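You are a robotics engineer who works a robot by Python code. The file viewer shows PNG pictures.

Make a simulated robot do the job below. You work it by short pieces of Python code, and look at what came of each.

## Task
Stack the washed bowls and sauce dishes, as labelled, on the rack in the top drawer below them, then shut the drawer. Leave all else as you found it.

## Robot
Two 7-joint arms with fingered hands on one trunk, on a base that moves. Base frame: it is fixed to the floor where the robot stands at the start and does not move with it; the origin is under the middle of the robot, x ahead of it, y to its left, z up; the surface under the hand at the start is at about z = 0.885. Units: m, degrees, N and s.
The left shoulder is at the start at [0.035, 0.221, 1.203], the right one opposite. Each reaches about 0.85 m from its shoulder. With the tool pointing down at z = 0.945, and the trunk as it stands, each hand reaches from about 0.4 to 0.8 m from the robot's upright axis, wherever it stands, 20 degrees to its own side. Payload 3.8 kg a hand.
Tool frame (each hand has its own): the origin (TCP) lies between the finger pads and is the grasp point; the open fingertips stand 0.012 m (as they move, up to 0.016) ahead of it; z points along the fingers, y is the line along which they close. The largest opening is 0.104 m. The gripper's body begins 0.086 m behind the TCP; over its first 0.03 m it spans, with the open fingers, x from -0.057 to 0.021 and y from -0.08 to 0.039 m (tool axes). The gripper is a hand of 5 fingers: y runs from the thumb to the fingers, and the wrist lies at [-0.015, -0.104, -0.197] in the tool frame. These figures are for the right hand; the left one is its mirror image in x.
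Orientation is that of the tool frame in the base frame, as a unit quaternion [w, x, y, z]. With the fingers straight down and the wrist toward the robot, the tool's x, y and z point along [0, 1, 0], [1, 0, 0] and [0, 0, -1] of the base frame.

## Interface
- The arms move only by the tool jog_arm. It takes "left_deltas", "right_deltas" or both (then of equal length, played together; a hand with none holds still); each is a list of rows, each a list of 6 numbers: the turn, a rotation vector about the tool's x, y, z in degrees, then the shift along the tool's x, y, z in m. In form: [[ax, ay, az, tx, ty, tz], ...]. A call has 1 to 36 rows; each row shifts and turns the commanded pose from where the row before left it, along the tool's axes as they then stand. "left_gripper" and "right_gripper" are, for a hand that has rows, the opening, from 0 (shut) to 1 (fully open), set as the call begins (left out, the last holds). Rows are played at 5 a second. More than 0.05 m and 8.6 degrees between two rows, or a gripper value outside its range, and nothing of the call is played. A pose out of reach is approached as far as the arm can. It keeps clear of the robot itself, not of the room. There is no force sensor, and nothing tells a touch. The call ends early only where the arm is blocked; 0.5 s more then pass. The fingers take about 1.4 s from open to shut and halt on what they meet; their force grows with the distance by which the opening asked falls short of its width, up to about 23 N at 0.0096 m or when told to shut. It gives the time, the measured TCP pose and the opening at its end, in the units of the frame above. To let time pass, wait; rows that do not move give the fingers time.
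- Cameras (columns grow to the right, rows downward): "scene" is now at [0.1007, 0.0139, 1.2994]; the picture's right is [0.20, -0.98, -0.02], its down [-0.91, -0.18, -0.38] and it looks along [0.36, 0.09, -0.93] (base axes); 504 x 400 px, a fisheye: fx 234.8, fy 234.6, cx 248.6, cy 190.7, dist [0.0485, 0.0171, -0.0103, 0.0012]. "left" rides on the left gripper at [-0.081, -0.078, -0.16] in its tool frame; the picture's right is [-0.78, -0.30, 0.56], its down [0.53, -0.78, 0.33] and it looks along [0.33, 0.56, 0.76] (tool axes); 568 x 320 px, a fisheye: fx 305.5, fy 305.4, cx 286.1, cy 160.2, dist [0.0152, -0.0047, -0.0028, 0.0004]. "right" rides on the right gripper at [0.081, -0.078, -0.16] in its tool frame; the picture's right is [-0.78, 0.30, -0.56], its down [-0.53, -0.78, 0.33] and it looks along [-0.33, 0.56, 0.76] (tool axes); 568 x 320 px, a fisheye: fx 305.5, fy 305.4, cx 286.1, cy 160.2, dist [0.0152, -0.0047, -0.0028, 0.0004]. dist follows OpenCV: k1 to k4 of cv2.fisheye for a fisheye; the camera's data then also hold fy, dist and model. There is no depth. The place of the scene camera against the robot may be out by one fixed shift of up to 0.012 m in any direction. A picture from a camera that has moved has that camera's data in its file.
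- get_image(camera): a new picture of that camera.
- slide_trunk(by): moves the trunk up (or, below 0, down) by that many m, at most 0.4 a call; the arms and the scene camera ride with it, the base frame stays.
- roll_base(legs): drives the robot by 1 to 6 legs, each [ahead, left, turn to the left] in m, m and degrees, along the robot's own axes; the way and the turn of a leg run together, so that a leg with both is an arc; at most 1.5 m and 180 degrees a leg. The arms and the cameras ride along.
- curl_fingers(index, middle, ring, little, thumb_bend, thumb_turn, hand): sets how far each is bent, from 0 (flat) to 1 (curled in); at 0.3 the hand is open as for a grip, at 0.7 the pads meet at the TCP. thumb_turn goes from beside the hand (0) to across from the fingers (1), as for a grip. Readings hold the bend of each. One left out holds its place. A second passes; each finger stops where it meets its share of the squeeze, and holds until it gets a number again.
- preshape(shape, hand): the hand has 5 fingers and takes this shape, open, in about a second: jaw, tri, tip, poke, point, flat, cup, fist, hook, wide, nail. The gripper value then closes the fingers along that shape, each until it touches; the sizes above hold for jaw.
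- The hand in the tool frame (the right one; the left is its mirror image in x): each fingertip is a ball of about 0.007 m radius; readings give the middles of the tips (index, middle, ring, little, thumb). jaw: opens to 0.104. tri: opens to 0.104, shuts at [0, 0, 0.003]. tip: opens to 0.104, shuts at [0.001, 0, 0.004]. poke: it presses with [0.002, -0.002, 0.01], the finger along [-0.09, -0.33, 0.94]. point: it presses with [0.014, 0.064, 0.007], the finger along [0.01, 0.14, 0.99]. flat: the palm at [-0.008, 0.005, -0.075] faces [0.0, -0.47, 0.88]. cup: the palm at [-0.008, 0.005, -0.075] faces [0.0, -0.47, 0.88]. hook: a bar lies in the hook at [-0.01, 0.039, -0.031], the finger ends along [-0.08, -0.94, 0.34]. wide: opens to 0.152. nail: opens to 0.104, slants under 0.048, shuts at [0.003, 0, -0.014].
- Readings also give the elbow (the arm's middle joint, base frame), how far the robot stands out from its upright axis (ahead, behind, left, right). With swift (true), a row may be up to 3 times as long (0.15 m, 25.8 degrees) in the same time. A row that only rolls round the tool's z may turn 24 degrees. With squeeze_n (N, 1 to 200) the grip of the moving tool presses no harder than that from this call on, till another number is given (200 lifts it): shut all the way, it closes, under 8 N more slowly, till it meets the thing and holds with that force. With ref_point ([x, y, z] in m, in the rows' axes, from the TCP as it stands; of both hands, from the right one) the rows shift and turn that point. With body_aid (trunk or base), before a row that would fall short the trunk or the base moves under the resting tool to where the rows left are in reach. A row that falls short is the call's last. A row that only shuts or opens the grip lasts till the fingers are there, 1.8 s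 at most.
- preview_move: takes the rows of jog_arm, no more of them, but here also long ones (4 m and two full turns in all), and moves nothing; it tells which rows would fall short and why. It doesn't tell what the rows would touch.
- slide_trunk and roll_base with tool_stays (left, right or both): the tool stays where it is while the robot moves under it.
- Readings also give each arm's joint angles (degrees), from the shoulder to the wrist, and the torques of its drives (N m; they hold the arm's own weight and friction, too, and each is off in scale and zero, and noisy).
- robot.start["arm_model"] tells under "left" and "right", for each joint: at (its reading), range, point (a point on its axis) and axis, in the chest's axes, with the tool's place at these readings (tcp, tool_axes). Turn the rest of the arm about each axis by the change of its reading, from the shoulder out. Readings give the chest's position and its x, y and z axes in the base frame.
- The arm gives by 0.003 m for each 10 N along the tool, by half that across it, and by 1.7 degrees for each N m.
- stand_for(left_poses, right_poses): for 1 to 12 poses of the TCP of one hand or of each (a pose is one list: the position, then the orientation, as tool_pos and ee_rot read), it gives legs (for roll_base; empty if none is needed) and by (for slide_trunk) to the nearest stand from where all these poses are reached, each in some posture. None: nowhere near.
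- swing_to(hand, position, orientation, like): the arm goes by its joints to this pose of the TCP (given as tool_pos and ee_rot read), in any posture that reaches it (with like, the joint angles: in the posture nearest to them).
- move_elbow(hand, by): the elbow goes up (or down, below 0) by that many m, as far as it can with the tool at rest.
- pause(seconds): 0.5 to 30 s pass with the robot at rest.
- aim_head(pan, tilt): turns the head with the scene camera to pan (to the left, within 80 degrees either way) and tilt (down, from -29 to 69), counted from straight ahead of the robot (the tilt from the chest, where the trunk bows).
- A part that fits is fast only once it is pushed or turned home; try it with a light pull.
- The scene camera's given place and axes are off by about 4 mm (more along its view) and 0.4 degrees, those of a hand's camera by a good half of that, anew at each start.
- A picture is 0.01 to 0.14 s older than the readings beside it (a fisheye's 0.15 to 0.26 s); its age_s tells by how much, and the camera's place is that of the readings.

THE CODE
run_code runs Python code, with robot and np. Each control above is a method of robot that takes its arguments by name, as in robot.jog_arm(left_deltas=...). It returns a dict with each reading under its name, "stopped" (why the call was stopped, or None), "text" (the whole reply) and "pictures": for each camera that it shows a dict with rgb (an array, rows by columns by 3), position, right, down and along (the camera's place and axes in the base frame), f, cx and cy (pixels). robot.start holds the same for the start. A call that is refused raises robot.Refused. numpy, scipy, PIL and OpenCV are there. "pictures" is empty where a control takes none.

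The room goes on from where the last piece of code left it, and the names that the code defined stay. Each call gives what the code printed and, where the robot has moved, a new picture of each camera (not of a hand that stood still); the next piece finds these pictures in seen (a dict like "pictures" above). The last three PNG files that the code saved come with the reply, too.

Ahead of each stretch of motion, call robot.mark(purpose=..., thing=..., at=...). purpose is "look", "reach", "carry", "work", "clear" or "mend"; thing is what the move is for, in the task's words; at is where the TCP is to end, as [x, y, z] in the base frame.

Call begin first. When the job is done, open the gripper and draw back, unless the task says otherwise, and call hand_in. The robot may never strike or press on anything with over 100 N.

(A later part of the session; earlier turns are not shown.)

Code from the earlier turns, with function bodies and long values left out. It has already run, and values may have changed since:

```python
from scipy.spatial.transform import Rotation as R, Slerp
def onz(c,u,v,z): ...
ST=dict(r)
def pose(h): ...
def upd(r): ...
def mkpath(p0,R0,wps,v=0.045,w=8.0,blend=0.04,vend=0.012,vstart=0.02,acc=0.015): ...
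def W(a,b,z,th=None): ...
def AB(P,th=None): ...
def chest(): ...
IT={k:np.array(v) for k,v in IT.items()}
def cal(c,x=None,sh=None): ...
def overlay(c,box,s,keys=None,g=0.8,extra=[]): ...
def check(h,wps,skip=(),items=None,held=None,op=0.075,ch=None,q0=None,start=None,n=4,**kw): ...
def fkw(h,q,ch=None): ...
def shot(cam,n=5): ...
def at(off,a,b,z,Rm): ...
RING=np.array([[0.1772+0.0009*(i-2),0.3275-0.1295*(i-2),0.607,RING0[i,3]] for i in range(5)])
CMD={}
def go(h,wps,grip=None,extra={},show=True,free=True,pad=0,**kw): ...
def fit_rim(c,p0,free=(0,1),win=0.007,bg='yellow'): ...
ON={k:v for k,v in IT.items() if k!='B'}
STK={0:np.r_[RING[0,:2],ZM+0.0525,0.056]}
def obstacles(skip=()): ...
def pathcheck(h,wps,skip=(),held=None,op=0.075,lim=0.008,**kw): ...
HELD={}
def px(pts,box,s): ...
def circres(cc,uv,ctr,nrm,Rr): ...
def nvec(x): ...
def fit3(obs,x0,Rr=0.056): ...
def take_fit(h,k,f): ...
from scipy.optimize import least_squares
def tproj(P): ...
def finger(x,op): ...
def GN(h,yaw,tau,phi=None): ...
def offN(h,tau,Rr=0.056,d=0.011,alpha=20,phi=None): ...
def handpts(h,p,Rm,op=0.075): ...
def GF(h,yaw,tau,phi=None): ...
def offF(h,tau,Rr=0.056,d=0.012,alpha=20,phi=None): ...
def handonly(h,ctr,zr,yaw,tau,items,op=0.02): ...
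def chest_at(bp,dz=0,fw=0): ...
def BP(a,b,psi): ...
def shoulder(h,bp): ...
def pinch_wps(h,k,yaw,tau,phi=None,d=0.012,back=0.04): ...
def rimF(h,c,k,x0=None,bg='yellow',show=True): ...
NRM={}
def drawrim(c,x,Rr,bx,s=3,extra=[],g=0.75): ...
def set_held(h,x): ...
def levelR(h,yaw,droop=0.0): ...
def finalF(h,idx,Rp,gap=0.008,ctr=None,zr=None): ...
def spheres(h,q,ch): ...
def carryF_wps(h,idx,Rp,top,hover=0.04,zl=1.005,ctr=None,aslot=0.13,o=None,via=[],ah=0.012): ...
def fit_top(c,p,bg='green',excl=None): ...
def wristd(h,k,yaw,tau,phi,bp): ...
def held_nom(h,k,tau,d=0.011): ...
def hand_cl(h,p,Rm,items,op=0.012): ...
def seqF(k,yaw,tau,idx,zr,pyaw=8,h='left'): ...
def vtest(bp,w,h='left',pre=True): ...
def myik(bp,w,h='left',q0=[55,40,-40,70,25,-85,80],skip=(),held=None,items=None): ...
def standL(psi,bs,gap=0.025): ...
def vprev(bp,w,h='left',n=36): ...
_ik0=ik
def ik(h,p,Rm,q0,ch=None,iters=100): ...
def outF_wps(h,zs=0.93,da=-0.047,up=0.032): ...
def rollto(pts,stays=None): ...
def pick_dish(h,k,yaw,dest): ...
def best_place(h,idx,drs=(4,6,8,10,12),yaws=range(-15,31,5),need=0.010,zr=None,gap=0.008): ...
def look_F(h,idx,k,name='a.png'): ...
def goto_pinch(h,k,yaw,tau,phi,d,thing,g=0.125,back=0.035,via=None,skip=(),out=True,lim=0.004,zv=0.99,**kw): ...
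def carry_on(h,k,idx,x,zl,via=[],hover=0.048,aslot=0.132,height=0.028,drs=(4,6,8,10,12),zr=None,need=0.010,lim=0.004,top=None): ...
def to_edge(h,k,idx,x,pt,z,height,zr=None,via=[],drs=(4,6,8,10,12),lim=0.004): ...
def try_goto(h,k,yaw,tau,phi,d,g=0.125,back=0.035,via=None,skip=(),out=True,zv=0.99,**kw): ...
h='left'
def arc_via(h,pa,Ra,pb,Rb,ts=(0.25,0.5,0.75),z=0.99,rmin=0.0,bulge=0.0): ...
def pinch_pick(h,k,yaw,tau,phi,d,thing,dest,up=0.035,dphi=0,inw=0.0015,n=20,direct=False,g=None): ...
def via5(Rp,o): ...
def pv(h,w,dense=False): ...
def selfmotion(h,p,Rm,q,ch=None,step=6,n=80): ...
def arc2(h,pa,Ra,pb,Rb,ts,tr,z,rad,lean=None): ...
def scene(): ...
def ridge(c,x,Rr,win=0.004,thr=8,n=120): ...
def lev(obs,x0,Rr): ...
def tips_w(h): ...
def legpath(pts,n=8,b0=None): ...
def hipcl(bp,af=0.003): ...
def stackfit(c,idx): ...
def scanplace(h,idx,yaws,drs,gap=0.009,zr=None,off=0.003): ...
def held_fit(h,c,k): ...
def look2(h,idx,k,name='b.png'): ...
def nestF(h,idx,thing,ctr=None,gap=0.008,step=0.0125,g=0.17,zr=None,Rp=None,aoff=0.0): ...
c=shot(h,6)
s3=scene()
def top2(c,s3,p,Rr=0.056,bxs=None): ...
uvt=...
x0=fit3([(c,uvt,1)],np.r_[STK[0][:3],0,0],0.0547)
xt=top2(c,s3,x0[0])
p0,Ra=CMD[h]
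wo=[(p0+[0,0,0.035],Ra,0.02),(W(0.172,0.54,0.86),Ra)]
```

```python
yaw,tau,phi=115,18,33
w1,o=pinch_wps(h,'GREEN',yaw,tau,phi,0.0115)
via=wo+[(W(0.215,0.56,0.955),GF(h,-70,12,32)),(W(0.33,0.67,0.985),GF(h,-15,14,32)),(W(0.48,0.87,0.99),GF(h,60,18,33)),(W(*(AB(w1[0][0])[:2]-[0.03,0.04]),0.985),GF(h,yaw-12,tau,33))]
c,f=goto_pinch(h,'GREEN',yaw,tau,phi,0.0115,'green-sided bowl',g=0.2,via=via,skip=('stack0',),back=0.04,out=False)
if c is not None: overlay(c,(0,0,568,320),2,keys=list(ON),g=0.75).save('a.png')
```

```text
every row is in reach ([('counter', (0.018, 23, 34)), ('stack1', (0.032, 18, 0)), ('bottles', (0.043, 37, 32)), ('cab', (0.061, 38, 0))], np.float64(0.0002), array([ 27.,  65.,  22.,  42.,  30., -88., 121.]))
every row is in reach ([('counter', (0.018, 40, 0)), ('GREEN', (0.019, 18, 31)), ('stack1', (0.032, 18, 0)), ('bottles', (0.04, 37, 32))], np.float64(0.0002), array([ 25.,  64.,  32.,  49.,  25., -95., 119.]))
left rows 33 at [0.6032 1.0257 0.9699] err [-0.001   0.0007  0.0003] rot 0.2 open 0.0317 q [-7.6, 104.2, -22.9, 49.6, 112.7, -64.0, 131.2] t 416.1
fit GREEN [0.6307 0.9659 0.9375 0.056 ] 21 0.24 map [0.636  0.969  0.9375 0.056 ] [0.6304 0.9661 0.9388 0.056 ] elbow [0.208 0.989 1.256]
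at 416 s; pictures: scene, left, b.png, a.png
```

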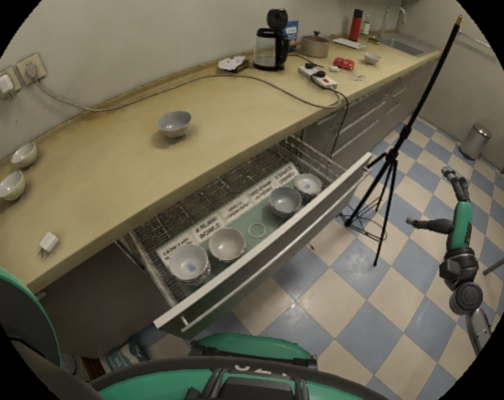

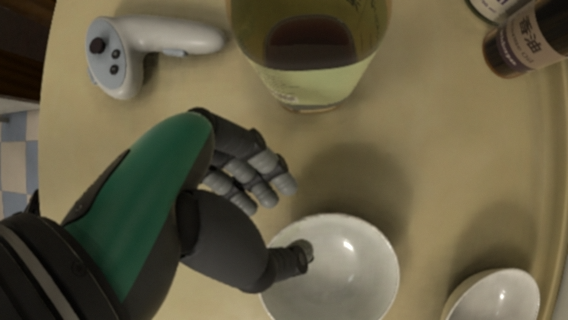

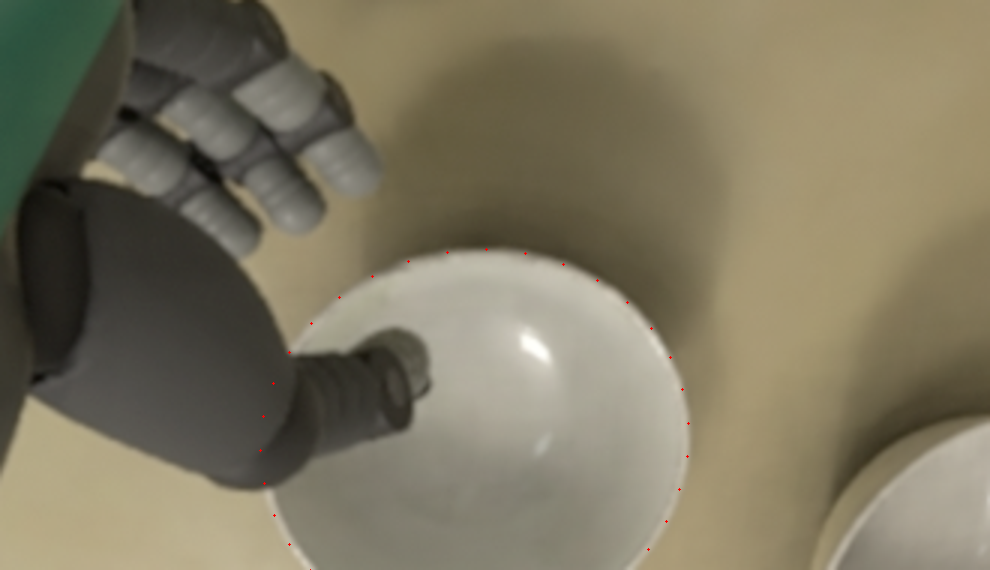

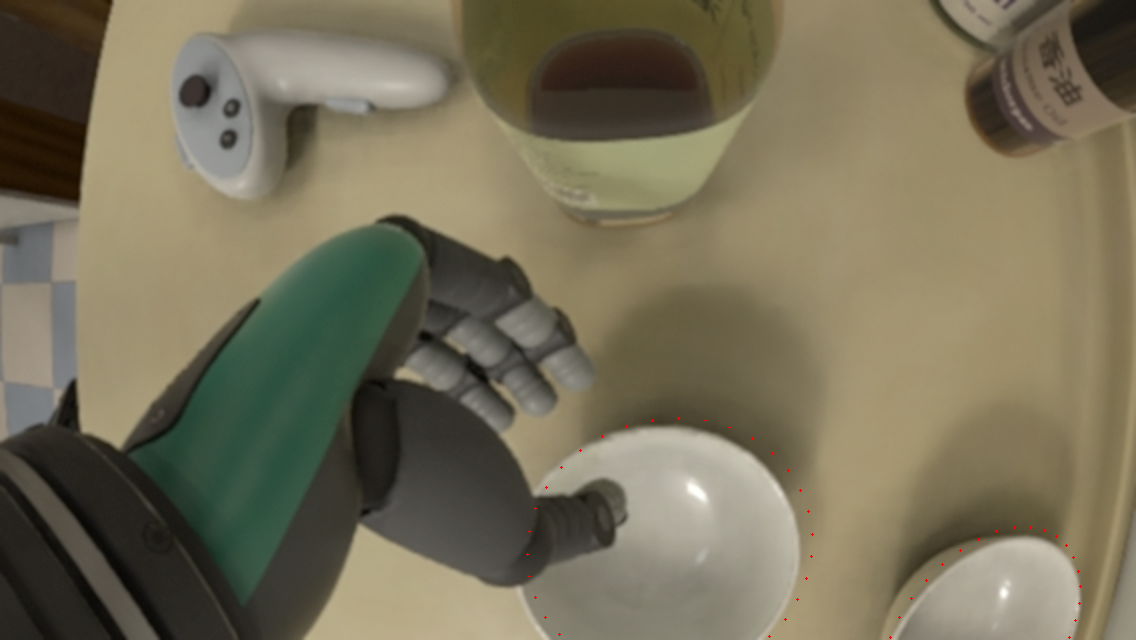

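```python
print('bottle near edge',AB(onz(cal(c),310,112,0.885)).round(3),'camera',AB(cal(c)['position']).round(3), fit_rim(c,IT['I'],win=0.008))
take_fit(h,'GREEN',f); IT['GREEN'][2]=0.938
w1,o=pinch_wps(h,'GREEN',yaw,tau,phi,0.0115)
t=pv(h,w1[1:]+[(w1[-1][0]+[0,0,0.04],w1[-1][1])],True); print(t)
if t.startswith('every') and pathcheck(h,w1[1:],skip=('GREEN',),op=0.021): c,x=pinch_pick(h,'GREEN',yaw,tau,phi,0.0115,'green-sided bowl',W(0.222,0.338,0.66),g=0.19,up=0.04)
```

```text
bottle near edge [0.613 1.103 0.885] camera [0.615 1.065 1.159] (array([0.7913, 0.9121, 0.9375, 0.056 ]), 13, 0.05)
every row is in reach
every row is in reach ([('counter', (0.019, 23, 2)), ('bottles', (0.045, 37, 0)), ('cab', (0.064, 23, 2)), ('I', (0.122, 31, 2))], np.float64(0.0002), array([-34.,  99.,   7.,  45., 106., -63., 132.]))
left rows 3 at [0.6092 1.0131 0.9301] err [-0.0021  0.0005  0.    ] rot 0.2 open 0.03 q [-32.9, 101.7, -1.3, 45.5, 113.4, -60.5, 131.8] t 417.2
tips z [0.9172 0.9138 0.9115 0.9158 0.9397]
closed 0.0018 [[-0.0035, 0.0057, 0.0041], [0.0107, 0.0061, 0.0038], [0.0269, 0.0029, 0.0], [0.0428, 0.004, -0.0109], [0.0004, -0.006, 0.0024]] [0.7, 0.71, 0.71, 0.71, 0.69, 1.0] [0.9251 0.9215 0.9221 0.926  0.9318]
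rim [ 0.6319  0.9647  0.9382 -0.0107 -0.0059] n 32 res 0.03 off [ 0.0083 -0.0488  0.021 ] droop 0.0 side 0.7
left rows 4 at [0.6111 1.0142 0.969 ] err [-0.0002  0.0016 -0.0011] rot 0.3 open 0.0001 q [-18.4, 102.7, -9.7, 47.1, 109.7, -65.5, 132.1] t 420.4
rim [ 0.632   0.9644  0.9747  0.0181 -0.0192] n 44 res 0.06 off [ 0.0096 -0.0484  0.0226] droop 1.4 side -0.5
0.0001 [[-0.0077, 0.0053, 0.0043], [0.0107, 0.0061, 0.0038], [0.0284, 0.0013, -0.0004], [0.0431, 0.0031, -0.0123], [-0.0002, -0.0068, 0.0017]] [0.7, 0.71, 0.72, 0.71, 0.69, 1.0]
off [ 0.0096 -0.0484  0.0226] depth [0.0114 0.0162 0.0148 0.0103 0.0045] radial [0.0583 0.0554 0.056  0.0699 0.0474]
at 420 s; pictures: scene, left, a.png
```

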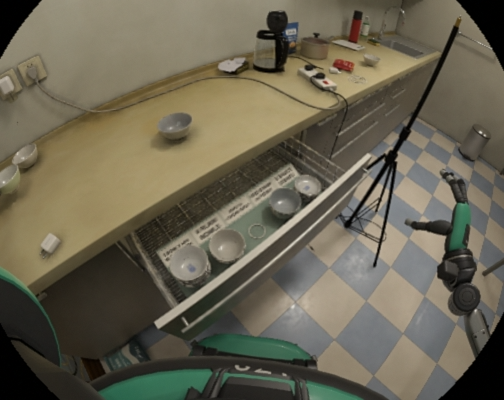

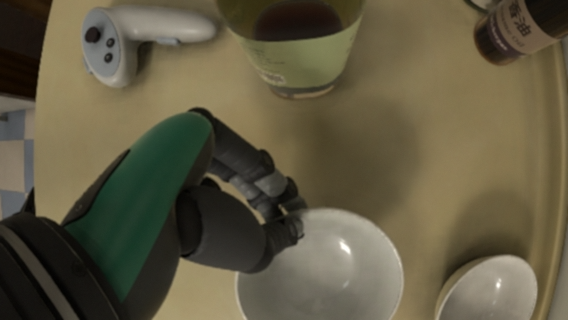

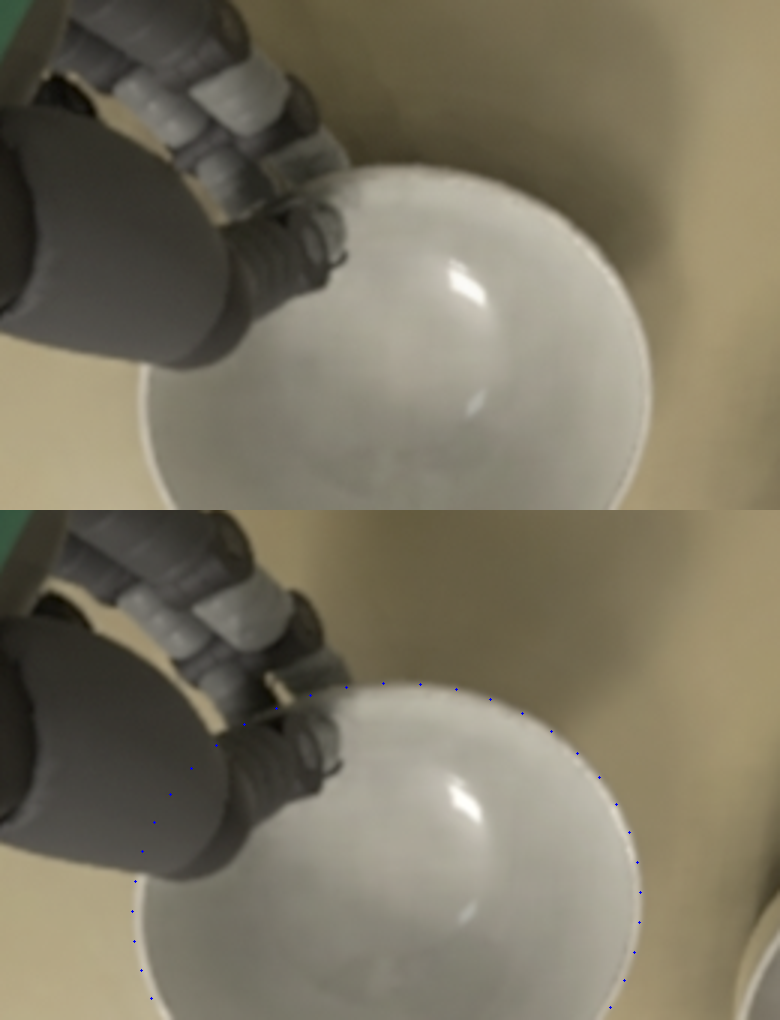

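```python
set_held(h,x); o=HELD[h][1]; IT['I'][:2]=[0.7905,0.915]
scanplace(h,2,(0,5,10,15),(3,5,7,9),zr=0.660,off=0.005)
Rp=levelR(h,7,7); pa,Ra=CMD[h]; sl=Slerp([0,1],R.concatenate([Ra,Rp]))
def cw(v1,t1,v2,t2):
    via=[(at(o,*v1,sl(t1)),sl(t1)),(at(o,*v2,sl(t2)),sl(t2))]
    return carryF_wps(h,2,Rp,0.658,hover=0.03,zl=0.962,aslot=0.137,via=via,ah=0.012)
for v1,t1,v2,t2 in (((0.52,0.87,0.978),0.35,(0.33,0.62,0.975),0.9),((0.48,0.88,0.978),0.35,(0.33,0.66,0.975),0.9),((0.45,0.88,0.975),0.5,(0.31,0.66,0.975),1.0),((0.52,0.84,0.978),0.5,(0.36,0.58,0.975),1.0),((0.52,0.84,0.978),0.2,(0.36,0.58,0.975),0.7)):
    w=cw(v1,t1,v2,t2); print(pv(h,w+[(finalF(h,2,Rp,zr=0.66)[0],Rp)],True)[:100],check(h,w,items=obstacles(),held=(o,0.056,0.0525),op=0.008,start=CMD[h]))
```

```text
3 0.6600 0:-0.003co4 5:0.002co0 10:0.000co0 15:-0.001co0
5 0.6600 0:0.004co4 5:0.009co0 10:0.007co0 15:0.006co0
7 0.6600 0:0.012co4 5:0.016co0 10:0.014co0 15:0.013co0
9 0.6600 0:0.019co4 5:0.023ca29 10:0.021co0 15:0.019co0
every row is in reach ([('frontrail', (0.009, 48, 26)), ('counter', (0.014, 37, 24)), ('stack3', (0.017, 51, 28)), ('stack1', (0.019, 45, 28))], np.float64(0.0002), array([ 43.,  14., -53.,  59.,  27., -63., 102.]))
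every row is in reach ([('frontrail', (0.009, 48, 26)), ('counter', (0.014, 37, 24)), ('stack3', (0.017, 51, 28)), ('stack1', (0.019, 45, 28))], np.float64(0.0001), array([ 43.,  14., -53.,  59.,  27., -63., 102.]))
every row is in reach ([('frontrail', (0.009, 48, 27)), ('counter', (0.014, 37, 25)), ('stack3', (0.017, 51, 29)), ('stack1', (0.019, 45, 29))], np.float64(0.0002), array([ 43.,  14., -53.,  59.,  27., -63., 102.]))
every row is in reach ([('frontrail', (0.009, 48, 27)), ('counter', (0.014, 37, 25)), ('stack3', (0.017, 51, 29)), ('stack1', (0.019, 45, 29))], np.float64(0.0002), array([ 43.,  14., -53.,  59.,  27., -63., 102.]))
left hand would fall short: row 19, 20, 21, 22, 23, 24, 25, 26, 27 (row 19: joint 1, 2 at its end (1 ([('frontrail', (0.009, 48, 23)), ('counter', (0.014, 37, 21)), ('stack3', (0.017, 51, 25)), ('stack1', (0.019, 45, 25))], np.float64(0.0002), array([ 43.,  14., -53.,  59.,  27., -63., 102.]))
at 420 s; pictures: scene
```

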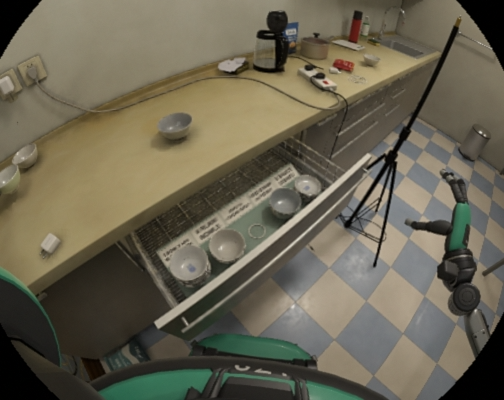

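```python
w=cw((0.48,0.88,0.978),0.4,(0.33,0.66,0.975),0.95)
w[2]=(at(o,0.19,0.40,0.96,Rp),Rp)
if pathcheck(h,w,held=(o,0.056,0.0525),op=0.008,lim=0.004) and go(h,w[:3],vend=0.04):
    t=pv(h,w[3:]+[(finalF(h,2,Rp,zr=0.66)[0],Rp)],True); print(t)
    if t.startswith('every') and pathcheck(h,w[3:],held=(o,0.056,0.0525),op=0.008,lim=0.004) and go(h,w[3:],vstart=0.035):
        c,x2=look2(h,2,'GREEN')
```

```text
every row is in reach ([('frontrail', (0.009, 48, 26)), ('counter', (0.014, 37, 24)), ('stack3', (0.017, 51, 28)), ('stack1', (0.019, 45, 28))], np.float64(0.0002), array([ 43.,  14., -53.,  59.,  27., -63., 102.]))
left rows 21 at [0.2434 0.403  0.9583] err [-0.0008 -0.0017 -0.0013] rot 0.2 open 0.0 q [-53.2, 142.5, 43.3, 102.6, 93.3, -51.1, 124.4] t 425.3
left hand would fall short: row 3, 4, 5, 6, 7, 8, 9, 10, 11 (row 3: joint 1, 2 at its end (1 is at the shoulder); short by 0.028 m and 0.0 degrees; an
at 425 s; pictures: scene, left
```

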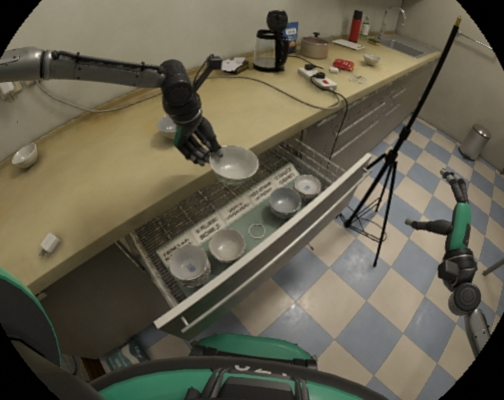

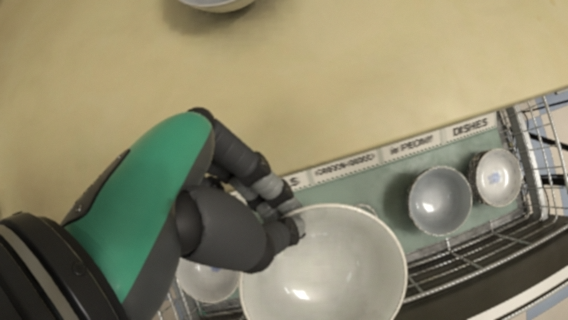

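```python
q0=np.array(ST[h+'_joint angles'])
for v1 in ((0.22,0.60,0.962),(0.22,0.63,0.962),(0.23,0.66,0.962),(0.25,0.69,0.962),(0.28,0.70,0.962)):
    p=at(o,*v1,Rp); q=q0.copy()
    for pp,RR in mkpath(*CMD[h],[(p,Rp)]): q,e,_=_ik0(h,pp,RR,q,chest(),100)
    S=selfmotion(h,p,Rp,q); zs=[e_[2] for _,e_ in S]; i=int(np.argmin(zs))
    print(v1,q.round(),'lowest',S[i][0].round(),S[i][1].round(3),pv(h,[(p,Rp)],True)[:60])
p=at(o,0.165,0.34,0.98,Rp)
q1,e,_=_ik0(h,p,Rp,np.array([50,40,-40,100,60,-100,120.]),chest(),200); print(q1.round(),e)
for t in np.linspace(0,1,9):
    pp,RR=fkw(h,q0+(q1-q0)*t); print(AB(pp).round(3),'tilt %.0f'%np.degrees(np.arccos(RR.apply(NRM[h])[2])))
```

```text
(0.22, 0.6, 0.962) [-21.  89.  20. 128.  73. -72. 105.] lowest [   9.   34.   12.  128.   39. -114.   79.] [0.128 0.907 0.971] every row is in reach
(0.22, 0.63, 0.962) [-21.  72.  26. 131.  67. -85.  97.] lowest [   4.   34.   19.  131.   41. -114.   75.] [0.112 0.924 0.967] every row is in reach
(0.23, 0.66, 0.962) [-25.  63.  34. 131.  65. -89.  89.] lowest [  -1.   35.   26.  131.   44. -113.   71.] [0.103 0.944 0.971] every row is in reach
(0.25, 0.69, 0.962) [-28.  58.  40. 129.  65. -91.  81.] lowest [  -1.   32.   32.  129.   43. -115.   63.] [0.095 0.94  0.965] every row is in reach
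(0.28, 0.7, 0.962) [-26.  60.  40. 122.  66. -89.  76.] lowest [   1.   34.   33.  122.   44. -113.   60.] [0.109 0.94  0.972] every row is in reach
[  63.   28.  -51.   93.   47. -100.  111.] 3.698794108768384e-06
[0.244 0.404 0.959] tilt 7
[0.391 0.501 1.016] tilt 16
[0.469 0.61  1.035] tilt 18
[0.492 0.687 1.007] tilt 14
[0.477 0.699 0.952] tilt 7
[0.437 0.645 0.905] tilt 2
[0.379 0.546 0.891] tilt 5
[0.305 0.437 0.92 ] tilt 3
[0.219 0.345 0.98 ] tilt 7
at 425 s; pictures: scene
```

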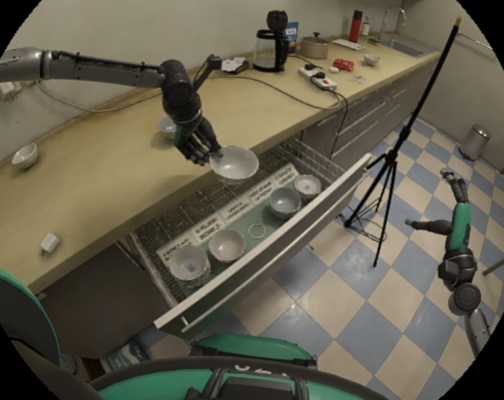

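```python
p=at(o,0.222,0.635,0.962,Rp)
robot.mark(purpose='mend',thing='green-sided bowl: elbow ended up too high',at=[float(v) for v in p])
if pathcheck(h,[(p,Rp)],held=(o,0.056,0.0525),op=0.008,lim=0.004) and go(h,[(p,Rp)],vend=0.02):
    print(AB(np.array(ST['left_elbow'])))
    r=upd(robot.move_elbow(hand=h,by=-0.10)); print(r['text'][:200]); print(ST[h+'_joint angles'],AB(np.array(ST['left_elbow'])),AB(pose(h)[0]),AB(CMD[h][0]))
    w=[(at(o,0.165,0.40,0.955,Rp),Rp)]+w[3:]
    print(pv(h,w+[(finalF(h,2,Rp,zr=0.66)[0],Rp)],True))
    c=shot(h,3); x=held_fit(h,c,'GREEN')
```

```text
every row is in reach ([('counter', (0.034, 54, 7)), ('cab', (0.096, 54, 7)), ('panel', (0.132, 60, 0)), ('GREY', (0.132, 16, 0))], np.float64(0.0001), array([ 22., 107., -31., 131.,  82., -56., 104.]))
left rows 7 at [0.275  0.6388 0.9605] err [-0.0012 -0.0008 -0.0011] rot 0.2 open 0.0 q [-26.2, 72.6, 30.9, 131.5, 67.9, -83.4, 96.4] t 427.4
[0.16980487 1.02831384 1.1277    ]
time: 428.6
left_tool_pos: [0.2492, 0.6501, 0.9608]
left_ee_rot: [-0.031, 0.593, 0.755, -0.279]
left_opening: 0.0
left_shape: wide
left_bend: [0.7, 0.71, 0.72, 0.71, 0.69, 1.0]
left_fingertips: [[-0.0
[-5.2, 51.5, 19.8, 131.4, 55.2, -101.8, 86.4] [0.14142881 0.98711944 1.0259    ] [0.27508892 0.63957543 0.9608    ] [0.27566075 0.63928655 0.96116875]
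every row is in reach
rim [ 0.2252  0.6292  0.9625 -0.119  -0.1156] n 47 res 0.03 droop 7.6 side -5.8
off [ 0.0028 -0.046   0.022 ] depth [0.0137 0.017  0.0177 0.0169 0.0065] radial [0.0526 0.0524 0.0541 0.0702 0.0439]
at 429 s; pictures: scene, left
```

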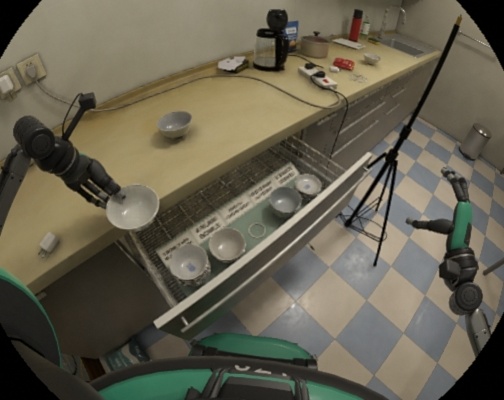

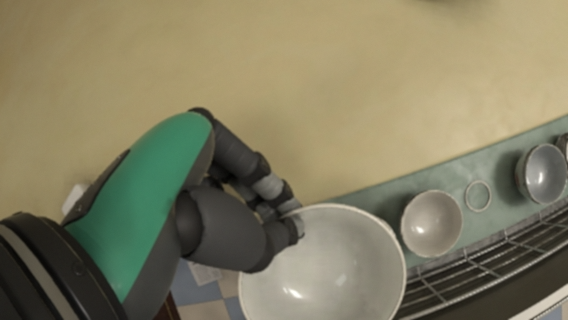

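```python
set_held(h,x); o=HELD[h][1]
scanplace(h,2,(0,5,10,15),(5,7,9),zr=0.660,off=0.005)
Rp=levelR(h,7,7)
w=[(at(o,0.16,0.40,0.95,Rp),Rp),(at(o,0.137,0.335,0.88,Rp),Rp),(at(o,0.139,0.329,0.72,Rp),Rp),(at(o,0.163,0.329,0.688,Rp),Rp,0.03)]
robot.mark(purpose='carry',thing='green-sided bowl',at=[float(v) for v in finalF(h,2,Rp,zr=0.66)[0]])
t=pv(h,w+[(finalF(h,2,Rp,zr=0.66)[0],Rp)],True); print(t)
if t.startswith('every') and pathcheck(h,w,held=(o,0.056,0.0525),op=0.008,lim=0.004) and go(h,w):
    c,x2=look2(h,2,'GREEN'); print(fit_top(c,STK[3]),STK[3])
```

```text
5 0.6600 0:0.012co4 5:0.013co0 10:0.014co0 15:0.012s128
7 0.6600 0:0.019co4 5:0.020co0 10:0.020s128 15:0.012s122
9 0.6600 0:0.025la17 5:0.027co0 10:0.021s120 15:0.012s122
every row is in reach
every row is in reach ([('frontrail', (0.012, 48, 11)), ('stack1', (0.015, 28, 13)), ('stack3', (0.017, 51, 13)), ('counter', (0.021, 37, 9))], np.float64(0.0002), array([ 38.,  19., -53.,  68.,  24., -58., 110.]))
left rows 14 at [0.2134 0.3426 0.6859] err [0.0012 0.0005 0.0006] rot 0.2 open 0.0 q [33.0, 15.6, -43.4, 68.3, 18.5, -60.9, 104.5] t 431.7
rim [ 0.164   0.3323  0.6874 -0.121  -0.0147] n 45 res 0.10 droop 7.0 side 0.0
off [ 0.0058 -0.0452  0.0218] depth [0.0125 0.0164 0.0164 0.0155 0.0052] radial [0.0526 0.0538 0.0525 0.0682 0.0436]
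0.0 [[-0.0035, 0.0051, 0.0043], [0.0113, 0.0069, 0.0012], [0.0272, 0.0, -0.0011], [0.0431, 0.0031, -0.0123], [-0.0004, -0.0065, 0.002]]
top [ 0.1779  0.202   0.6782 -0.0222  0.0347] 111 res 0.12 tilt 2.4
[ 0.17789662  0.20200385  0.67817804 -0.02220925  0.03474752] [0.1778 0.2018 0.678  0.056 ]
at 432 s; pictures: scene, left, b.png
```

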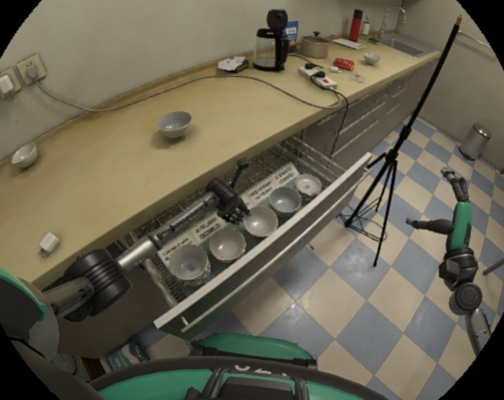

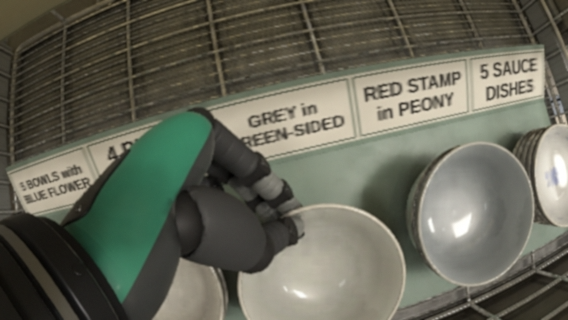

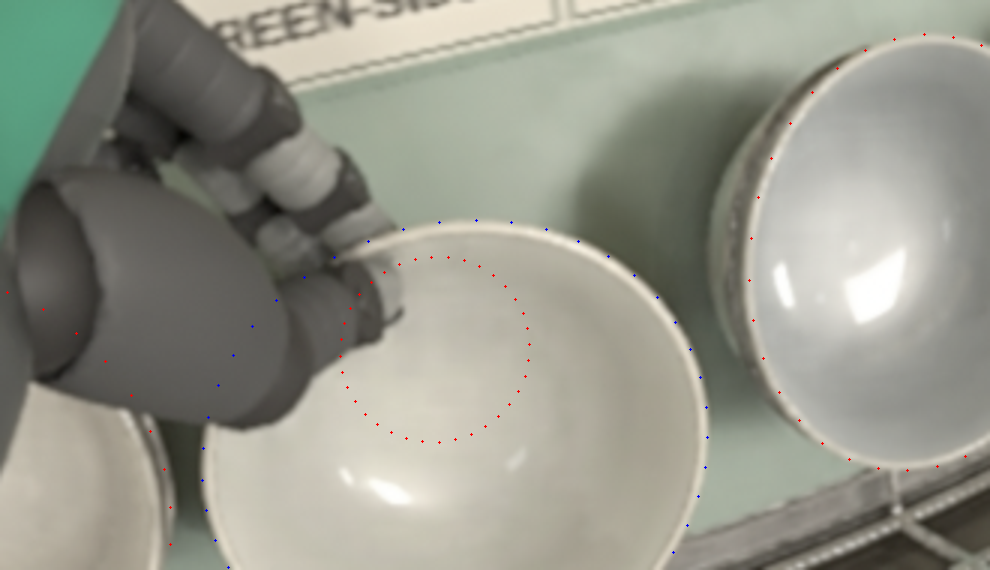

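```python
set_held(h,x2); scanplace(h,2,(0,5,10),(4,5,6,7),zr=0.660,off=0.005)
Rp=levelR(h,6,5.5)
ok=nestF(h,2,'green-sided bowl',ctr=np.array([0.177-0.0525*np.sin(np.radians(5.5)),0.3298]),g=0.2,zr=0.6598,Rp=Rp,aoff=0.002)
```

```text
4 0.6600 0:0.008co4 5:0.009co0 10:0.010co0
5 0.6600 0:0.012co4 5:0.012co0 10:0.013co0
6 0.6600 0:0.015co4 5:0.016co0 10:0.016co0
7 0.6600 0:0.019co4 5:0.019co0 10:0.020co0
rim z 0.6598, above seat 0.0013
every row is in reach ([('counter', (0.015, 0, 3)), ('stack1', (0.021, 28, 0)), ('cab', (0.028, 37, 3)), ('label', (0.03, 15, 3))], np.float64(0.0002), array([ 38.,  15., -50.,  57.,  26., -53., 103.]))
left rows 4 at [0.2226 0.3404 0.6575] err [0.0019 0.0015 0.0005] rot 0.2 open 0.0 q [35.0, 12.8, -43.0, 58.1, 21.1, -54.5, 99.7] t 432.8
dtorque [ 0.1 -0.4 -0.5 -0.   0.1  0.1 -0. ] tips z [0.6529 0.6478 0.6481 0.6495 0.6593]
left opening 0.0314 tips [[-0.0058, 0.0231, 0.0042], [0.012, 0.022, 0.0041], [0.0285, 0.0227, -0.0002], [0.0417, 0.0252, -0.0119], [-0.0003, -0.0229, 0.0026]] t 434.3
top [ 0.1774  0.3293  0.656   0.0347 -0.0333] 60 res 0.09 tilt 2.8
model [0.172  0.3298 0.6585 0.056 ]
off [ 0.0051 -0.0391  0.0241] depth [ 0.0086  0.0154  0.0192  0.0167 -0.0116] radial [0.0656 0.0628 0.0677 0.0805 0.0248]
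at 434 s; pictures: scene, left, a.png
```

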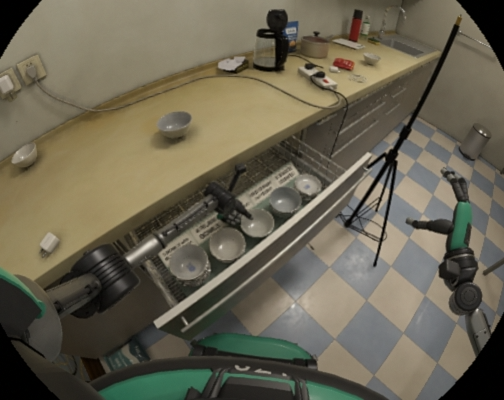

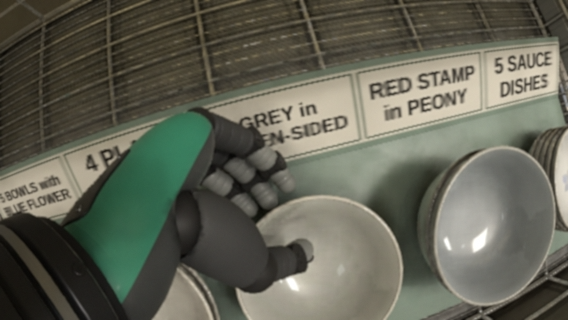

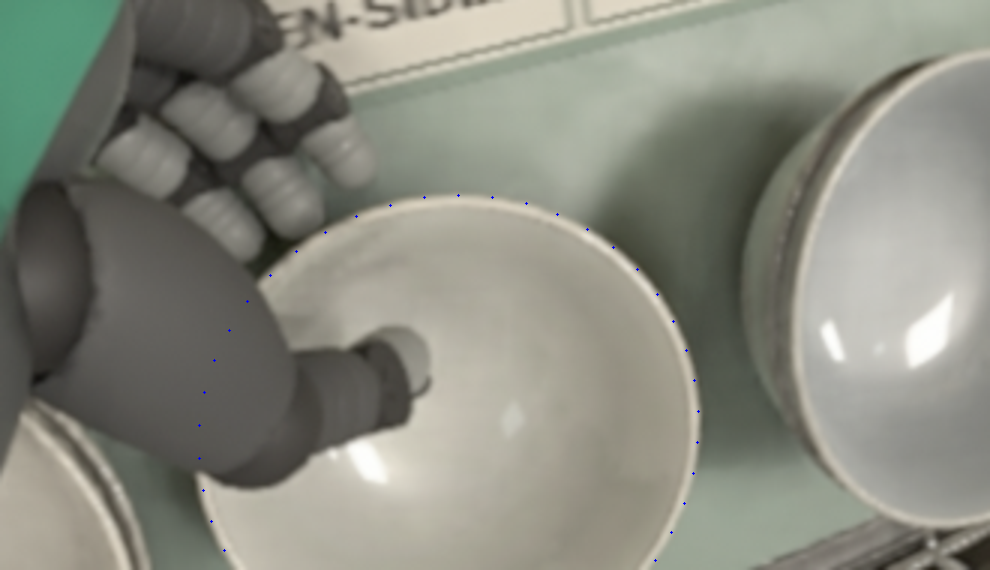

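```python
STK[2]=np.array([0.1772,0.3295,0.657,0.056]); IT['GREY'][:2]=[0.4775,0.4015]
p0,Ra=CMD[h]; A0=AB(p0)
wo=[(p0+[0,0,0.028],Ra,0.02),(W(A0[0]-0.047,A0[1],A0[2]+0.07),Ra),(W(A0[0]-0.047,A0[1],0.90),Ra)]
for yaw,tau in ((20,18),(35,18),(45,18),(45,12),(60,12),(60,18)):
    w1,o=pinch_wps(h,'GREY',yaw,tau,33,0.0115); sl=Slerp([0,1],R.concatenate([Ra,w1[0][1]]))
    via=[(W(0.235,0.355,0.975),sl(0.2)),(W(*(AB(w1[0][0])[:2]-[0.08,0.02]),0.985),sl(0.9))]
    print(yaw,tau,pv(h,wo+via+w1+[(w1[-1][0]+[0,0,0.04],w1[-1][1])],True)[:110], check(h,wo+via+w1,items=obstacles(('GREY','stack2')),op=0.024,start=CMD[h]))
```

```text
20 18 left hand would fall short: row 17 (row 17: joint 4 at its end (1 is at the shoulder); short by 0.02 m and 0.0 ([('counter', (0.015, 0, 0)), ('stack1', (0.024, 28, 1)), ('cab', (0.028, 37, 0)), ('label', (0.037, 20, 0))], np.float64(0.0175), array([ 88.,  17., -29.,   2.,  34., -69.,  62.]))
35 18 every row is in reach ([('counter', (0.015, 0, 0)), ('stack1', (0.024, 28, 1)), ('cab', (0.028, 37, 0)), ('label', (0.037, 20, 0))], np.float64(0.0001), array([ 78.,  23., -34.,  25.,  38., -78.,  85.]))
45 18 every row is in reach ([('counter', (0.015, 0, 0)), ('stack1', (0.024, 28, 2)), ('cab', (0.028, 37, 0)), ('label', (0.036, 20, 0))], np.float64(0.0002), array([ 71.,  28., -34.,  39.,  37., -83., 101.]))
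45 12 every row is in reach ([('counter', (0.015, 0, 0)), ('stack1', (0.024, 28, 2)), ('cab', (0.028, 37, 0)), ('label', (0.036, 20, 0))], np.float64(0.0006), array([ 84.,  18., -36.,  11.,  35., -78.,  89.]))
60 12 every row is in reach ([('counter', (0.015, 0, 0)), ('stack1', (0.023, 28, 2)), ('cab', (0.028, 37, 0)), ('label', (0.036, 20, 0))], np.float64(0.0001), array([ 72.,  26., -35.,  38.,  35., -90., 113.]))
60 18 every row is in reach ([('counter', (0.015, 0, 0)), ('stack1', (0.023, 28, 2)), ('cab', (0.028, 37, 0)), ('label', (0.036, 20, 0))], np.float64(0.0002), array([ 66.,  30., -34.,  51.,  35., -89., 121.]))
at 434 s; pictures: scene
```

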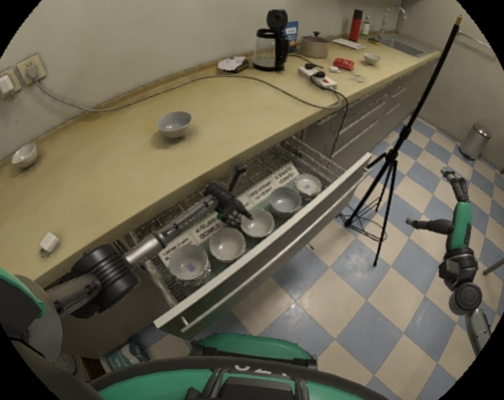

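```python
yaw,tau,phi=50,16,33
w1,o=pinch_wps(h,'GREY',yaw,tau,phi,0.0115); sl=Slerp([0,1],R.concatenate([Ra,w1[0][1]]))
via=wo+[(W(0.235,0.355,0.975),sl(0.2)),(W(*(AB(w1[0][0])[:2]-[0.08,0.02]),0.985),sl(0.9))]
c,f=goto_pinch(h,'GREY',yaw,tau,phi,0.0115,'grey bowl',g=0.23,via=via,skip=('stack2',),back=0.04,out=False)
```

```text
every row is in reach ([('counter', (0.015, 0, 0)), ('stack1', (0.023, 28, 2)), ('cab', (0.028, 37, 0)), ('label', (0.036, 20, 0))], np.float64(0.0001), array([ 71.,  27., -34.,  39.,  36., -86., 105.]))
every row is in reach ([('GREY', (0.012, 18, 15)), ('counter', (0.015, 0, 0)), ('stack1', (0.023, 28, 2)), ('cab', (0.028, 37, 0))], np.float64(0.0001), array([ 72.,  30., -32.,  44.,  36., -91., 105.]))
left rows 18 at [0.5158 0.4546 0.9702] err [0.0002 0.0012 0.0007] rot 0.1 open 0.0351 q [69.7, 26.4, -21.6, 45.5, 26.3, -93.9, 101.7] t 438.4
fit GREY [0.4775 0.4051 0.9375 0.056 ] 24 0.13 map [0.4775 0.4015 0.9375 0.056 ] [0.4774 0.4051 0.9375 0.056 ] elbow [0.229 0.719 1.114]
at 438 s; pictures: scene, left, b.png
```

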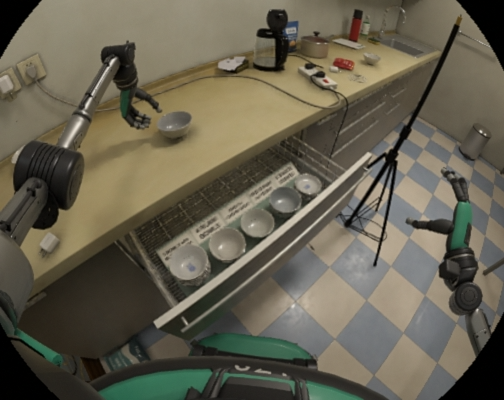

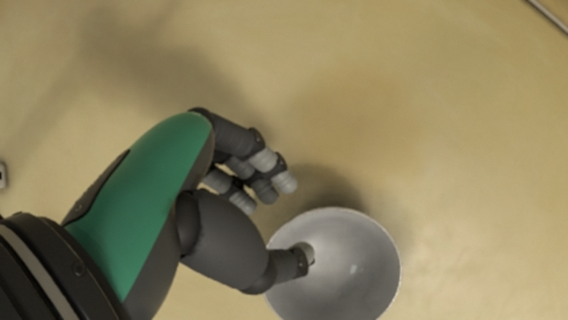

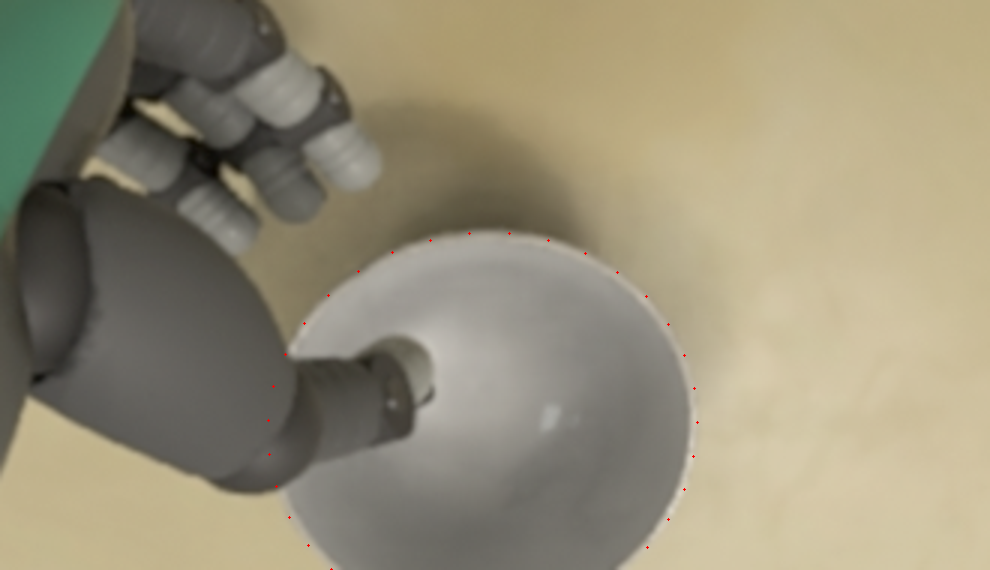

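```python
take_fit(h,'GREY',f)
w1,o=pinch_wps(h,'GREY',yaw,tau,phi,0.0115)
t=pv(h,w1[1:]+[(w1[-1][0]+[0,0,0.04],w1[-1][1])],True); print(t)
if t.startswith('every'): c,x=pinch_pick(h,'GREY',yaw,tau,phi,0.0115,'grey bowl',W(0.224,0.338,0.675),g=0.19,up=0.035)
```

```text
every row is in reach
left rows 3 at [0.513  0.4449 0.9296] err [0.0013 0.0026 0.0001] rot 0.2 open 0.0274 q [67.8, 24.3, -21.9, 41.7, 25.2, -88.6, 102.1] t 439.6
tips z [0.9163 0.9123 0.9113 0.9161 0.9389]
closed 0.0 [[-0.007, 0.0045, 0.0036], [0.0112, 0.0059, 0.0041], [0.0281, 0.001, 0.0005], [0.0431, 0.0024, -0.0126], [0.0002, -0.0074, 0.0015]] [0.7, 0.7, 0.71, 0.72, 0.7, 1.0] [0.9257 0.9203 0.9219 0.9283 0.9322]
rim [0.4772 0.4043 0.9351 0.0154 0.0123] n 38 res 0.12 off [ 0.008  -0.0485  0.0232] droop -1.1 side -0.2
left rows 3 at [0.5121 0.4436 0.9641] err [ 0.0004  0.0013 -0.0004] rot 0.3 open 0.0 q [70.2, 24.7, -21.6, 43.6, 24.9, -92.8, 102.1] t 442.3
rim [ 0.4795  0.4014  0.9701  0.0194 -0.0367] n 45 res 0.05 off [ 0.0044 -0.0481  0.0234] droop 0.9 side -2.2
0.0 [[-0.0052, 0.0042, 0.0043], [0.0106, 0.004, 0.004], [0.0271, -0.0016, -0.0002], [0.0421, 0.0011, -0.0124], [-0.0006, -0.0085, 0.0029]] [0.7, 0.71, 0.72, 0.72, 0.7, 1.0]
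off [ 0.0044 -0.0481  0.0234] depth [0.0113 0.0151 0.0131 0.009  0.0044] radial [0.0553 0.0538 0.0553 0.071  0.0446]
at 442 s; pictures: scene, left, a.png
```

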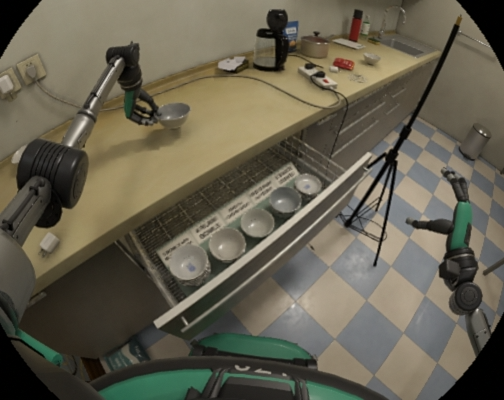

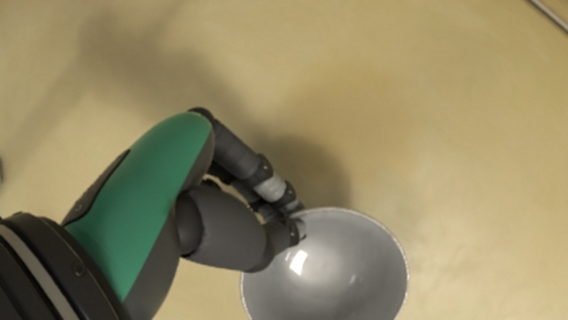

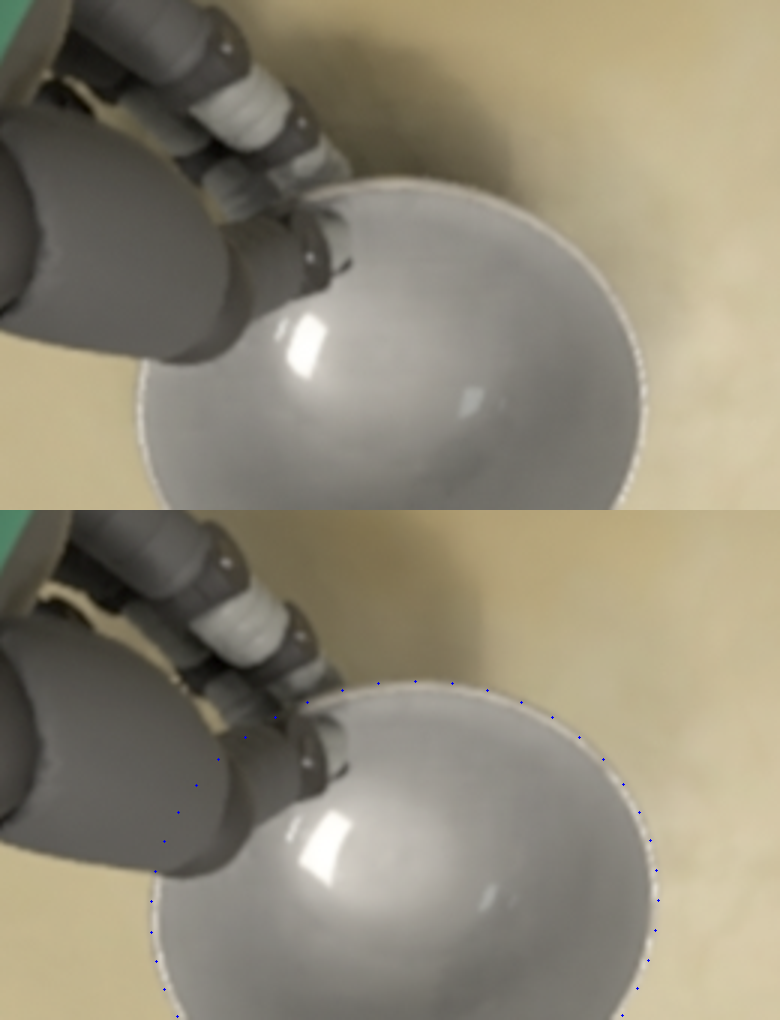

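```python
set_held(h,x); o=HELD[h][1]
scanplace(h,2,(0,5,10,15),(5,7,9),off=0.003)
Rp=levelR(h,7,7); pa,Ra=CMD[h]; sl=Slerp([0,1],R.concatenate([Ra,Rp]))
w=[(at(o,0.33,0.36,0.972,sl(0.75)),sl(0.75)),(at(o,0.165,0.333,0.955,Rp),Rp),(at(o,0.136,0.3295,0.88,Rp),Rp),(at(o,0.138,0.3295,0.745,Rp),Rp),(at(o,0.159,0.3295,0.719,Rp),Rp,0.03)]
t=pv(h,w+[(finalF(h,2,Rp,0.009)[0],Rp)],True); print(t)
if t.startswith('every') and pathcheck(h,w,held=(o,0.056,0.0525),op=0.008,lim=0.004) and go(h,w):
    c,x2=look2(h,2,'GREY'); print(fit_top(c,STK[3]),STK[3])
```

```text
5 0.6765 0:0.006co4 5:0.010co0 10:0.009co0 15:0.008co0
7 0.6746 0:0.013co4 5:0.017co0 10:0.016co0 15:0.015co0
9 0.6727 0:0.020ca29 5:0.023ca29 10:0.023co0 15:0.021s120
every row is in reach
every row is in reach ([('stack2', (0.007, 54, 15)), ('counter', (0.016, 39, 15)), ('frontrail', (0.022, 48, 14)), ('panel', (0.027, 48, 11))], np.float64(0.0002), array([ 42.,  18., -52.,  69.,  26., -70., 105.]))
left rows 16 at [0.2134 0.3381 0.7179] err [ 0.0017 -0.0012 -0.0007] rot 0.3 open 0.0 q [37.6, 14.1, -43.4, 69.2, 19.9, -71.6, 100.1] t 445.9
rim [ 0.1614  0.3292  0.7196 -0.1469 -0.005 ] n 46 res 0.12 droop 8.4 side 0.8
off [ 0.005  -0.0479  0.0217] depth [0.0138 0.0172 0.0139 0.0108 0.0066] radial [0.0542 0.0528 0.0547 0.0695 0.0436]
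0.0 [[-0.0052, 0.0042, 0.0043], [0.0108, 0.0042, 0.0035], [0.0263, -0.0012, -0.0017], [0.0421, 0.0011, -0.0124], [-0.0006, -0.0085, 0.0029]]
top [ 0.1789  0.2009  0.6779 -0.0168  0.0233] 111 res 0.12 tilt 1.6
[ 0.17893853  0.2008603   0.67786541 -0.01680056  0.02333061] [0.1778 0.2018 0.678  0.056 ]
at 446 s; pictures: scene, left, b.png
```

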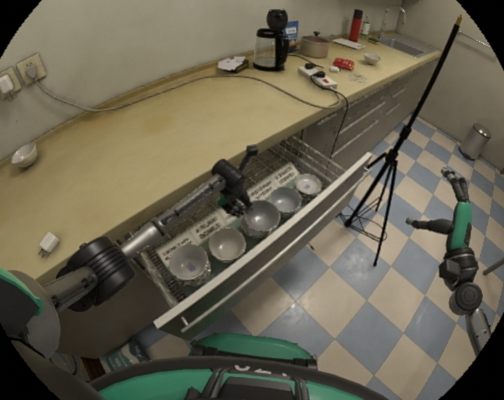

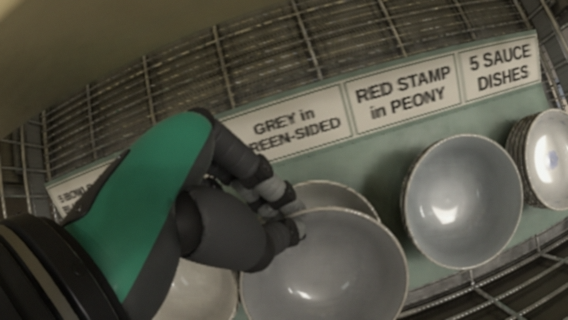

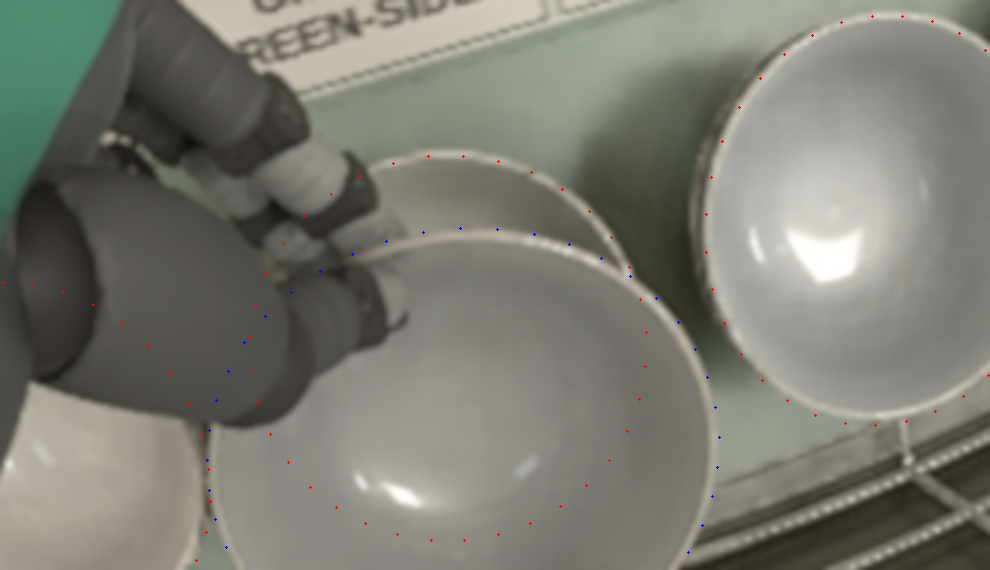

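```python
set_held(h,x2); scanplace(h,2,(0,5,10),(5,6,7,8),off=0.002)
Rp=levelR(h,6,7)
ok=nestF(h,2,'grey bowl',ctr=np.array([0.1753,0.329]),g=0.21,gap=0.009,step=0.0135,Rp=Rp,aoff=0.003)
```

```text
5 0.6786 0:-0.001co4 5:0.004co0 10:0.003co0
6 0.6777 0:0.003co4 5:0.008co0 10:0.006co0
7 0.6768 0:0.007co4 5:0.011co0 10:0.010co0
8 0.6758 0:0.010co4 5:0.015co0 10:0.013co0
rim z 0.6768, above seat 0.0063
every row is in reach ([('counter', (0.007, 4, 4)), ('cab', (0.02, 37, 4)), ('stack1', (0.029, 28, 3)), ('label', (0.038, 20, 4))], np.float64(0.0001), array([ 43.,  13., -50.,  54.,  27., -61.,  97.]))
left rows 5 at [0.2266 0.3378 0.6749] err [0.0001 0.0006 0.0011] rot 0.4 open 0.0 q [40.5, 11.0, -44.5, 54.7, 23.0, -62.5, 94.7] t 447.4
dtorque [-0.1 -0.9 -1.1 -1.2  0.3 -0.  -0.1] tips z [0.6707 0.6678 0.6698 0.6734 0.6766]
left opening 0.0339 tips [[-0.0062, 0.0231, 0.0025], [0.0115, 0.0252, 0.0037], [0.0279, 0.023, 0.0003], [0.0428, 0.0252, -0.0119], [-0.0001, -0.0243, 0.0022]] t 448.8
top [ 0.1769  0.3294  0.6717  0.0098 -0.0019] 56 res 0.06 tilt 0.6
model [0.1753 0.329  0.6705 0.056 ]
off [ 0.0051 -0.0425  0.0258] depth [ 0.0077  0.0145  0.0151  0.0099 -0.0128] radial [0.0701 0.07   0.0723 0.0856 0.0274]
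at 449 s; pictures: scene, left, a.png
```

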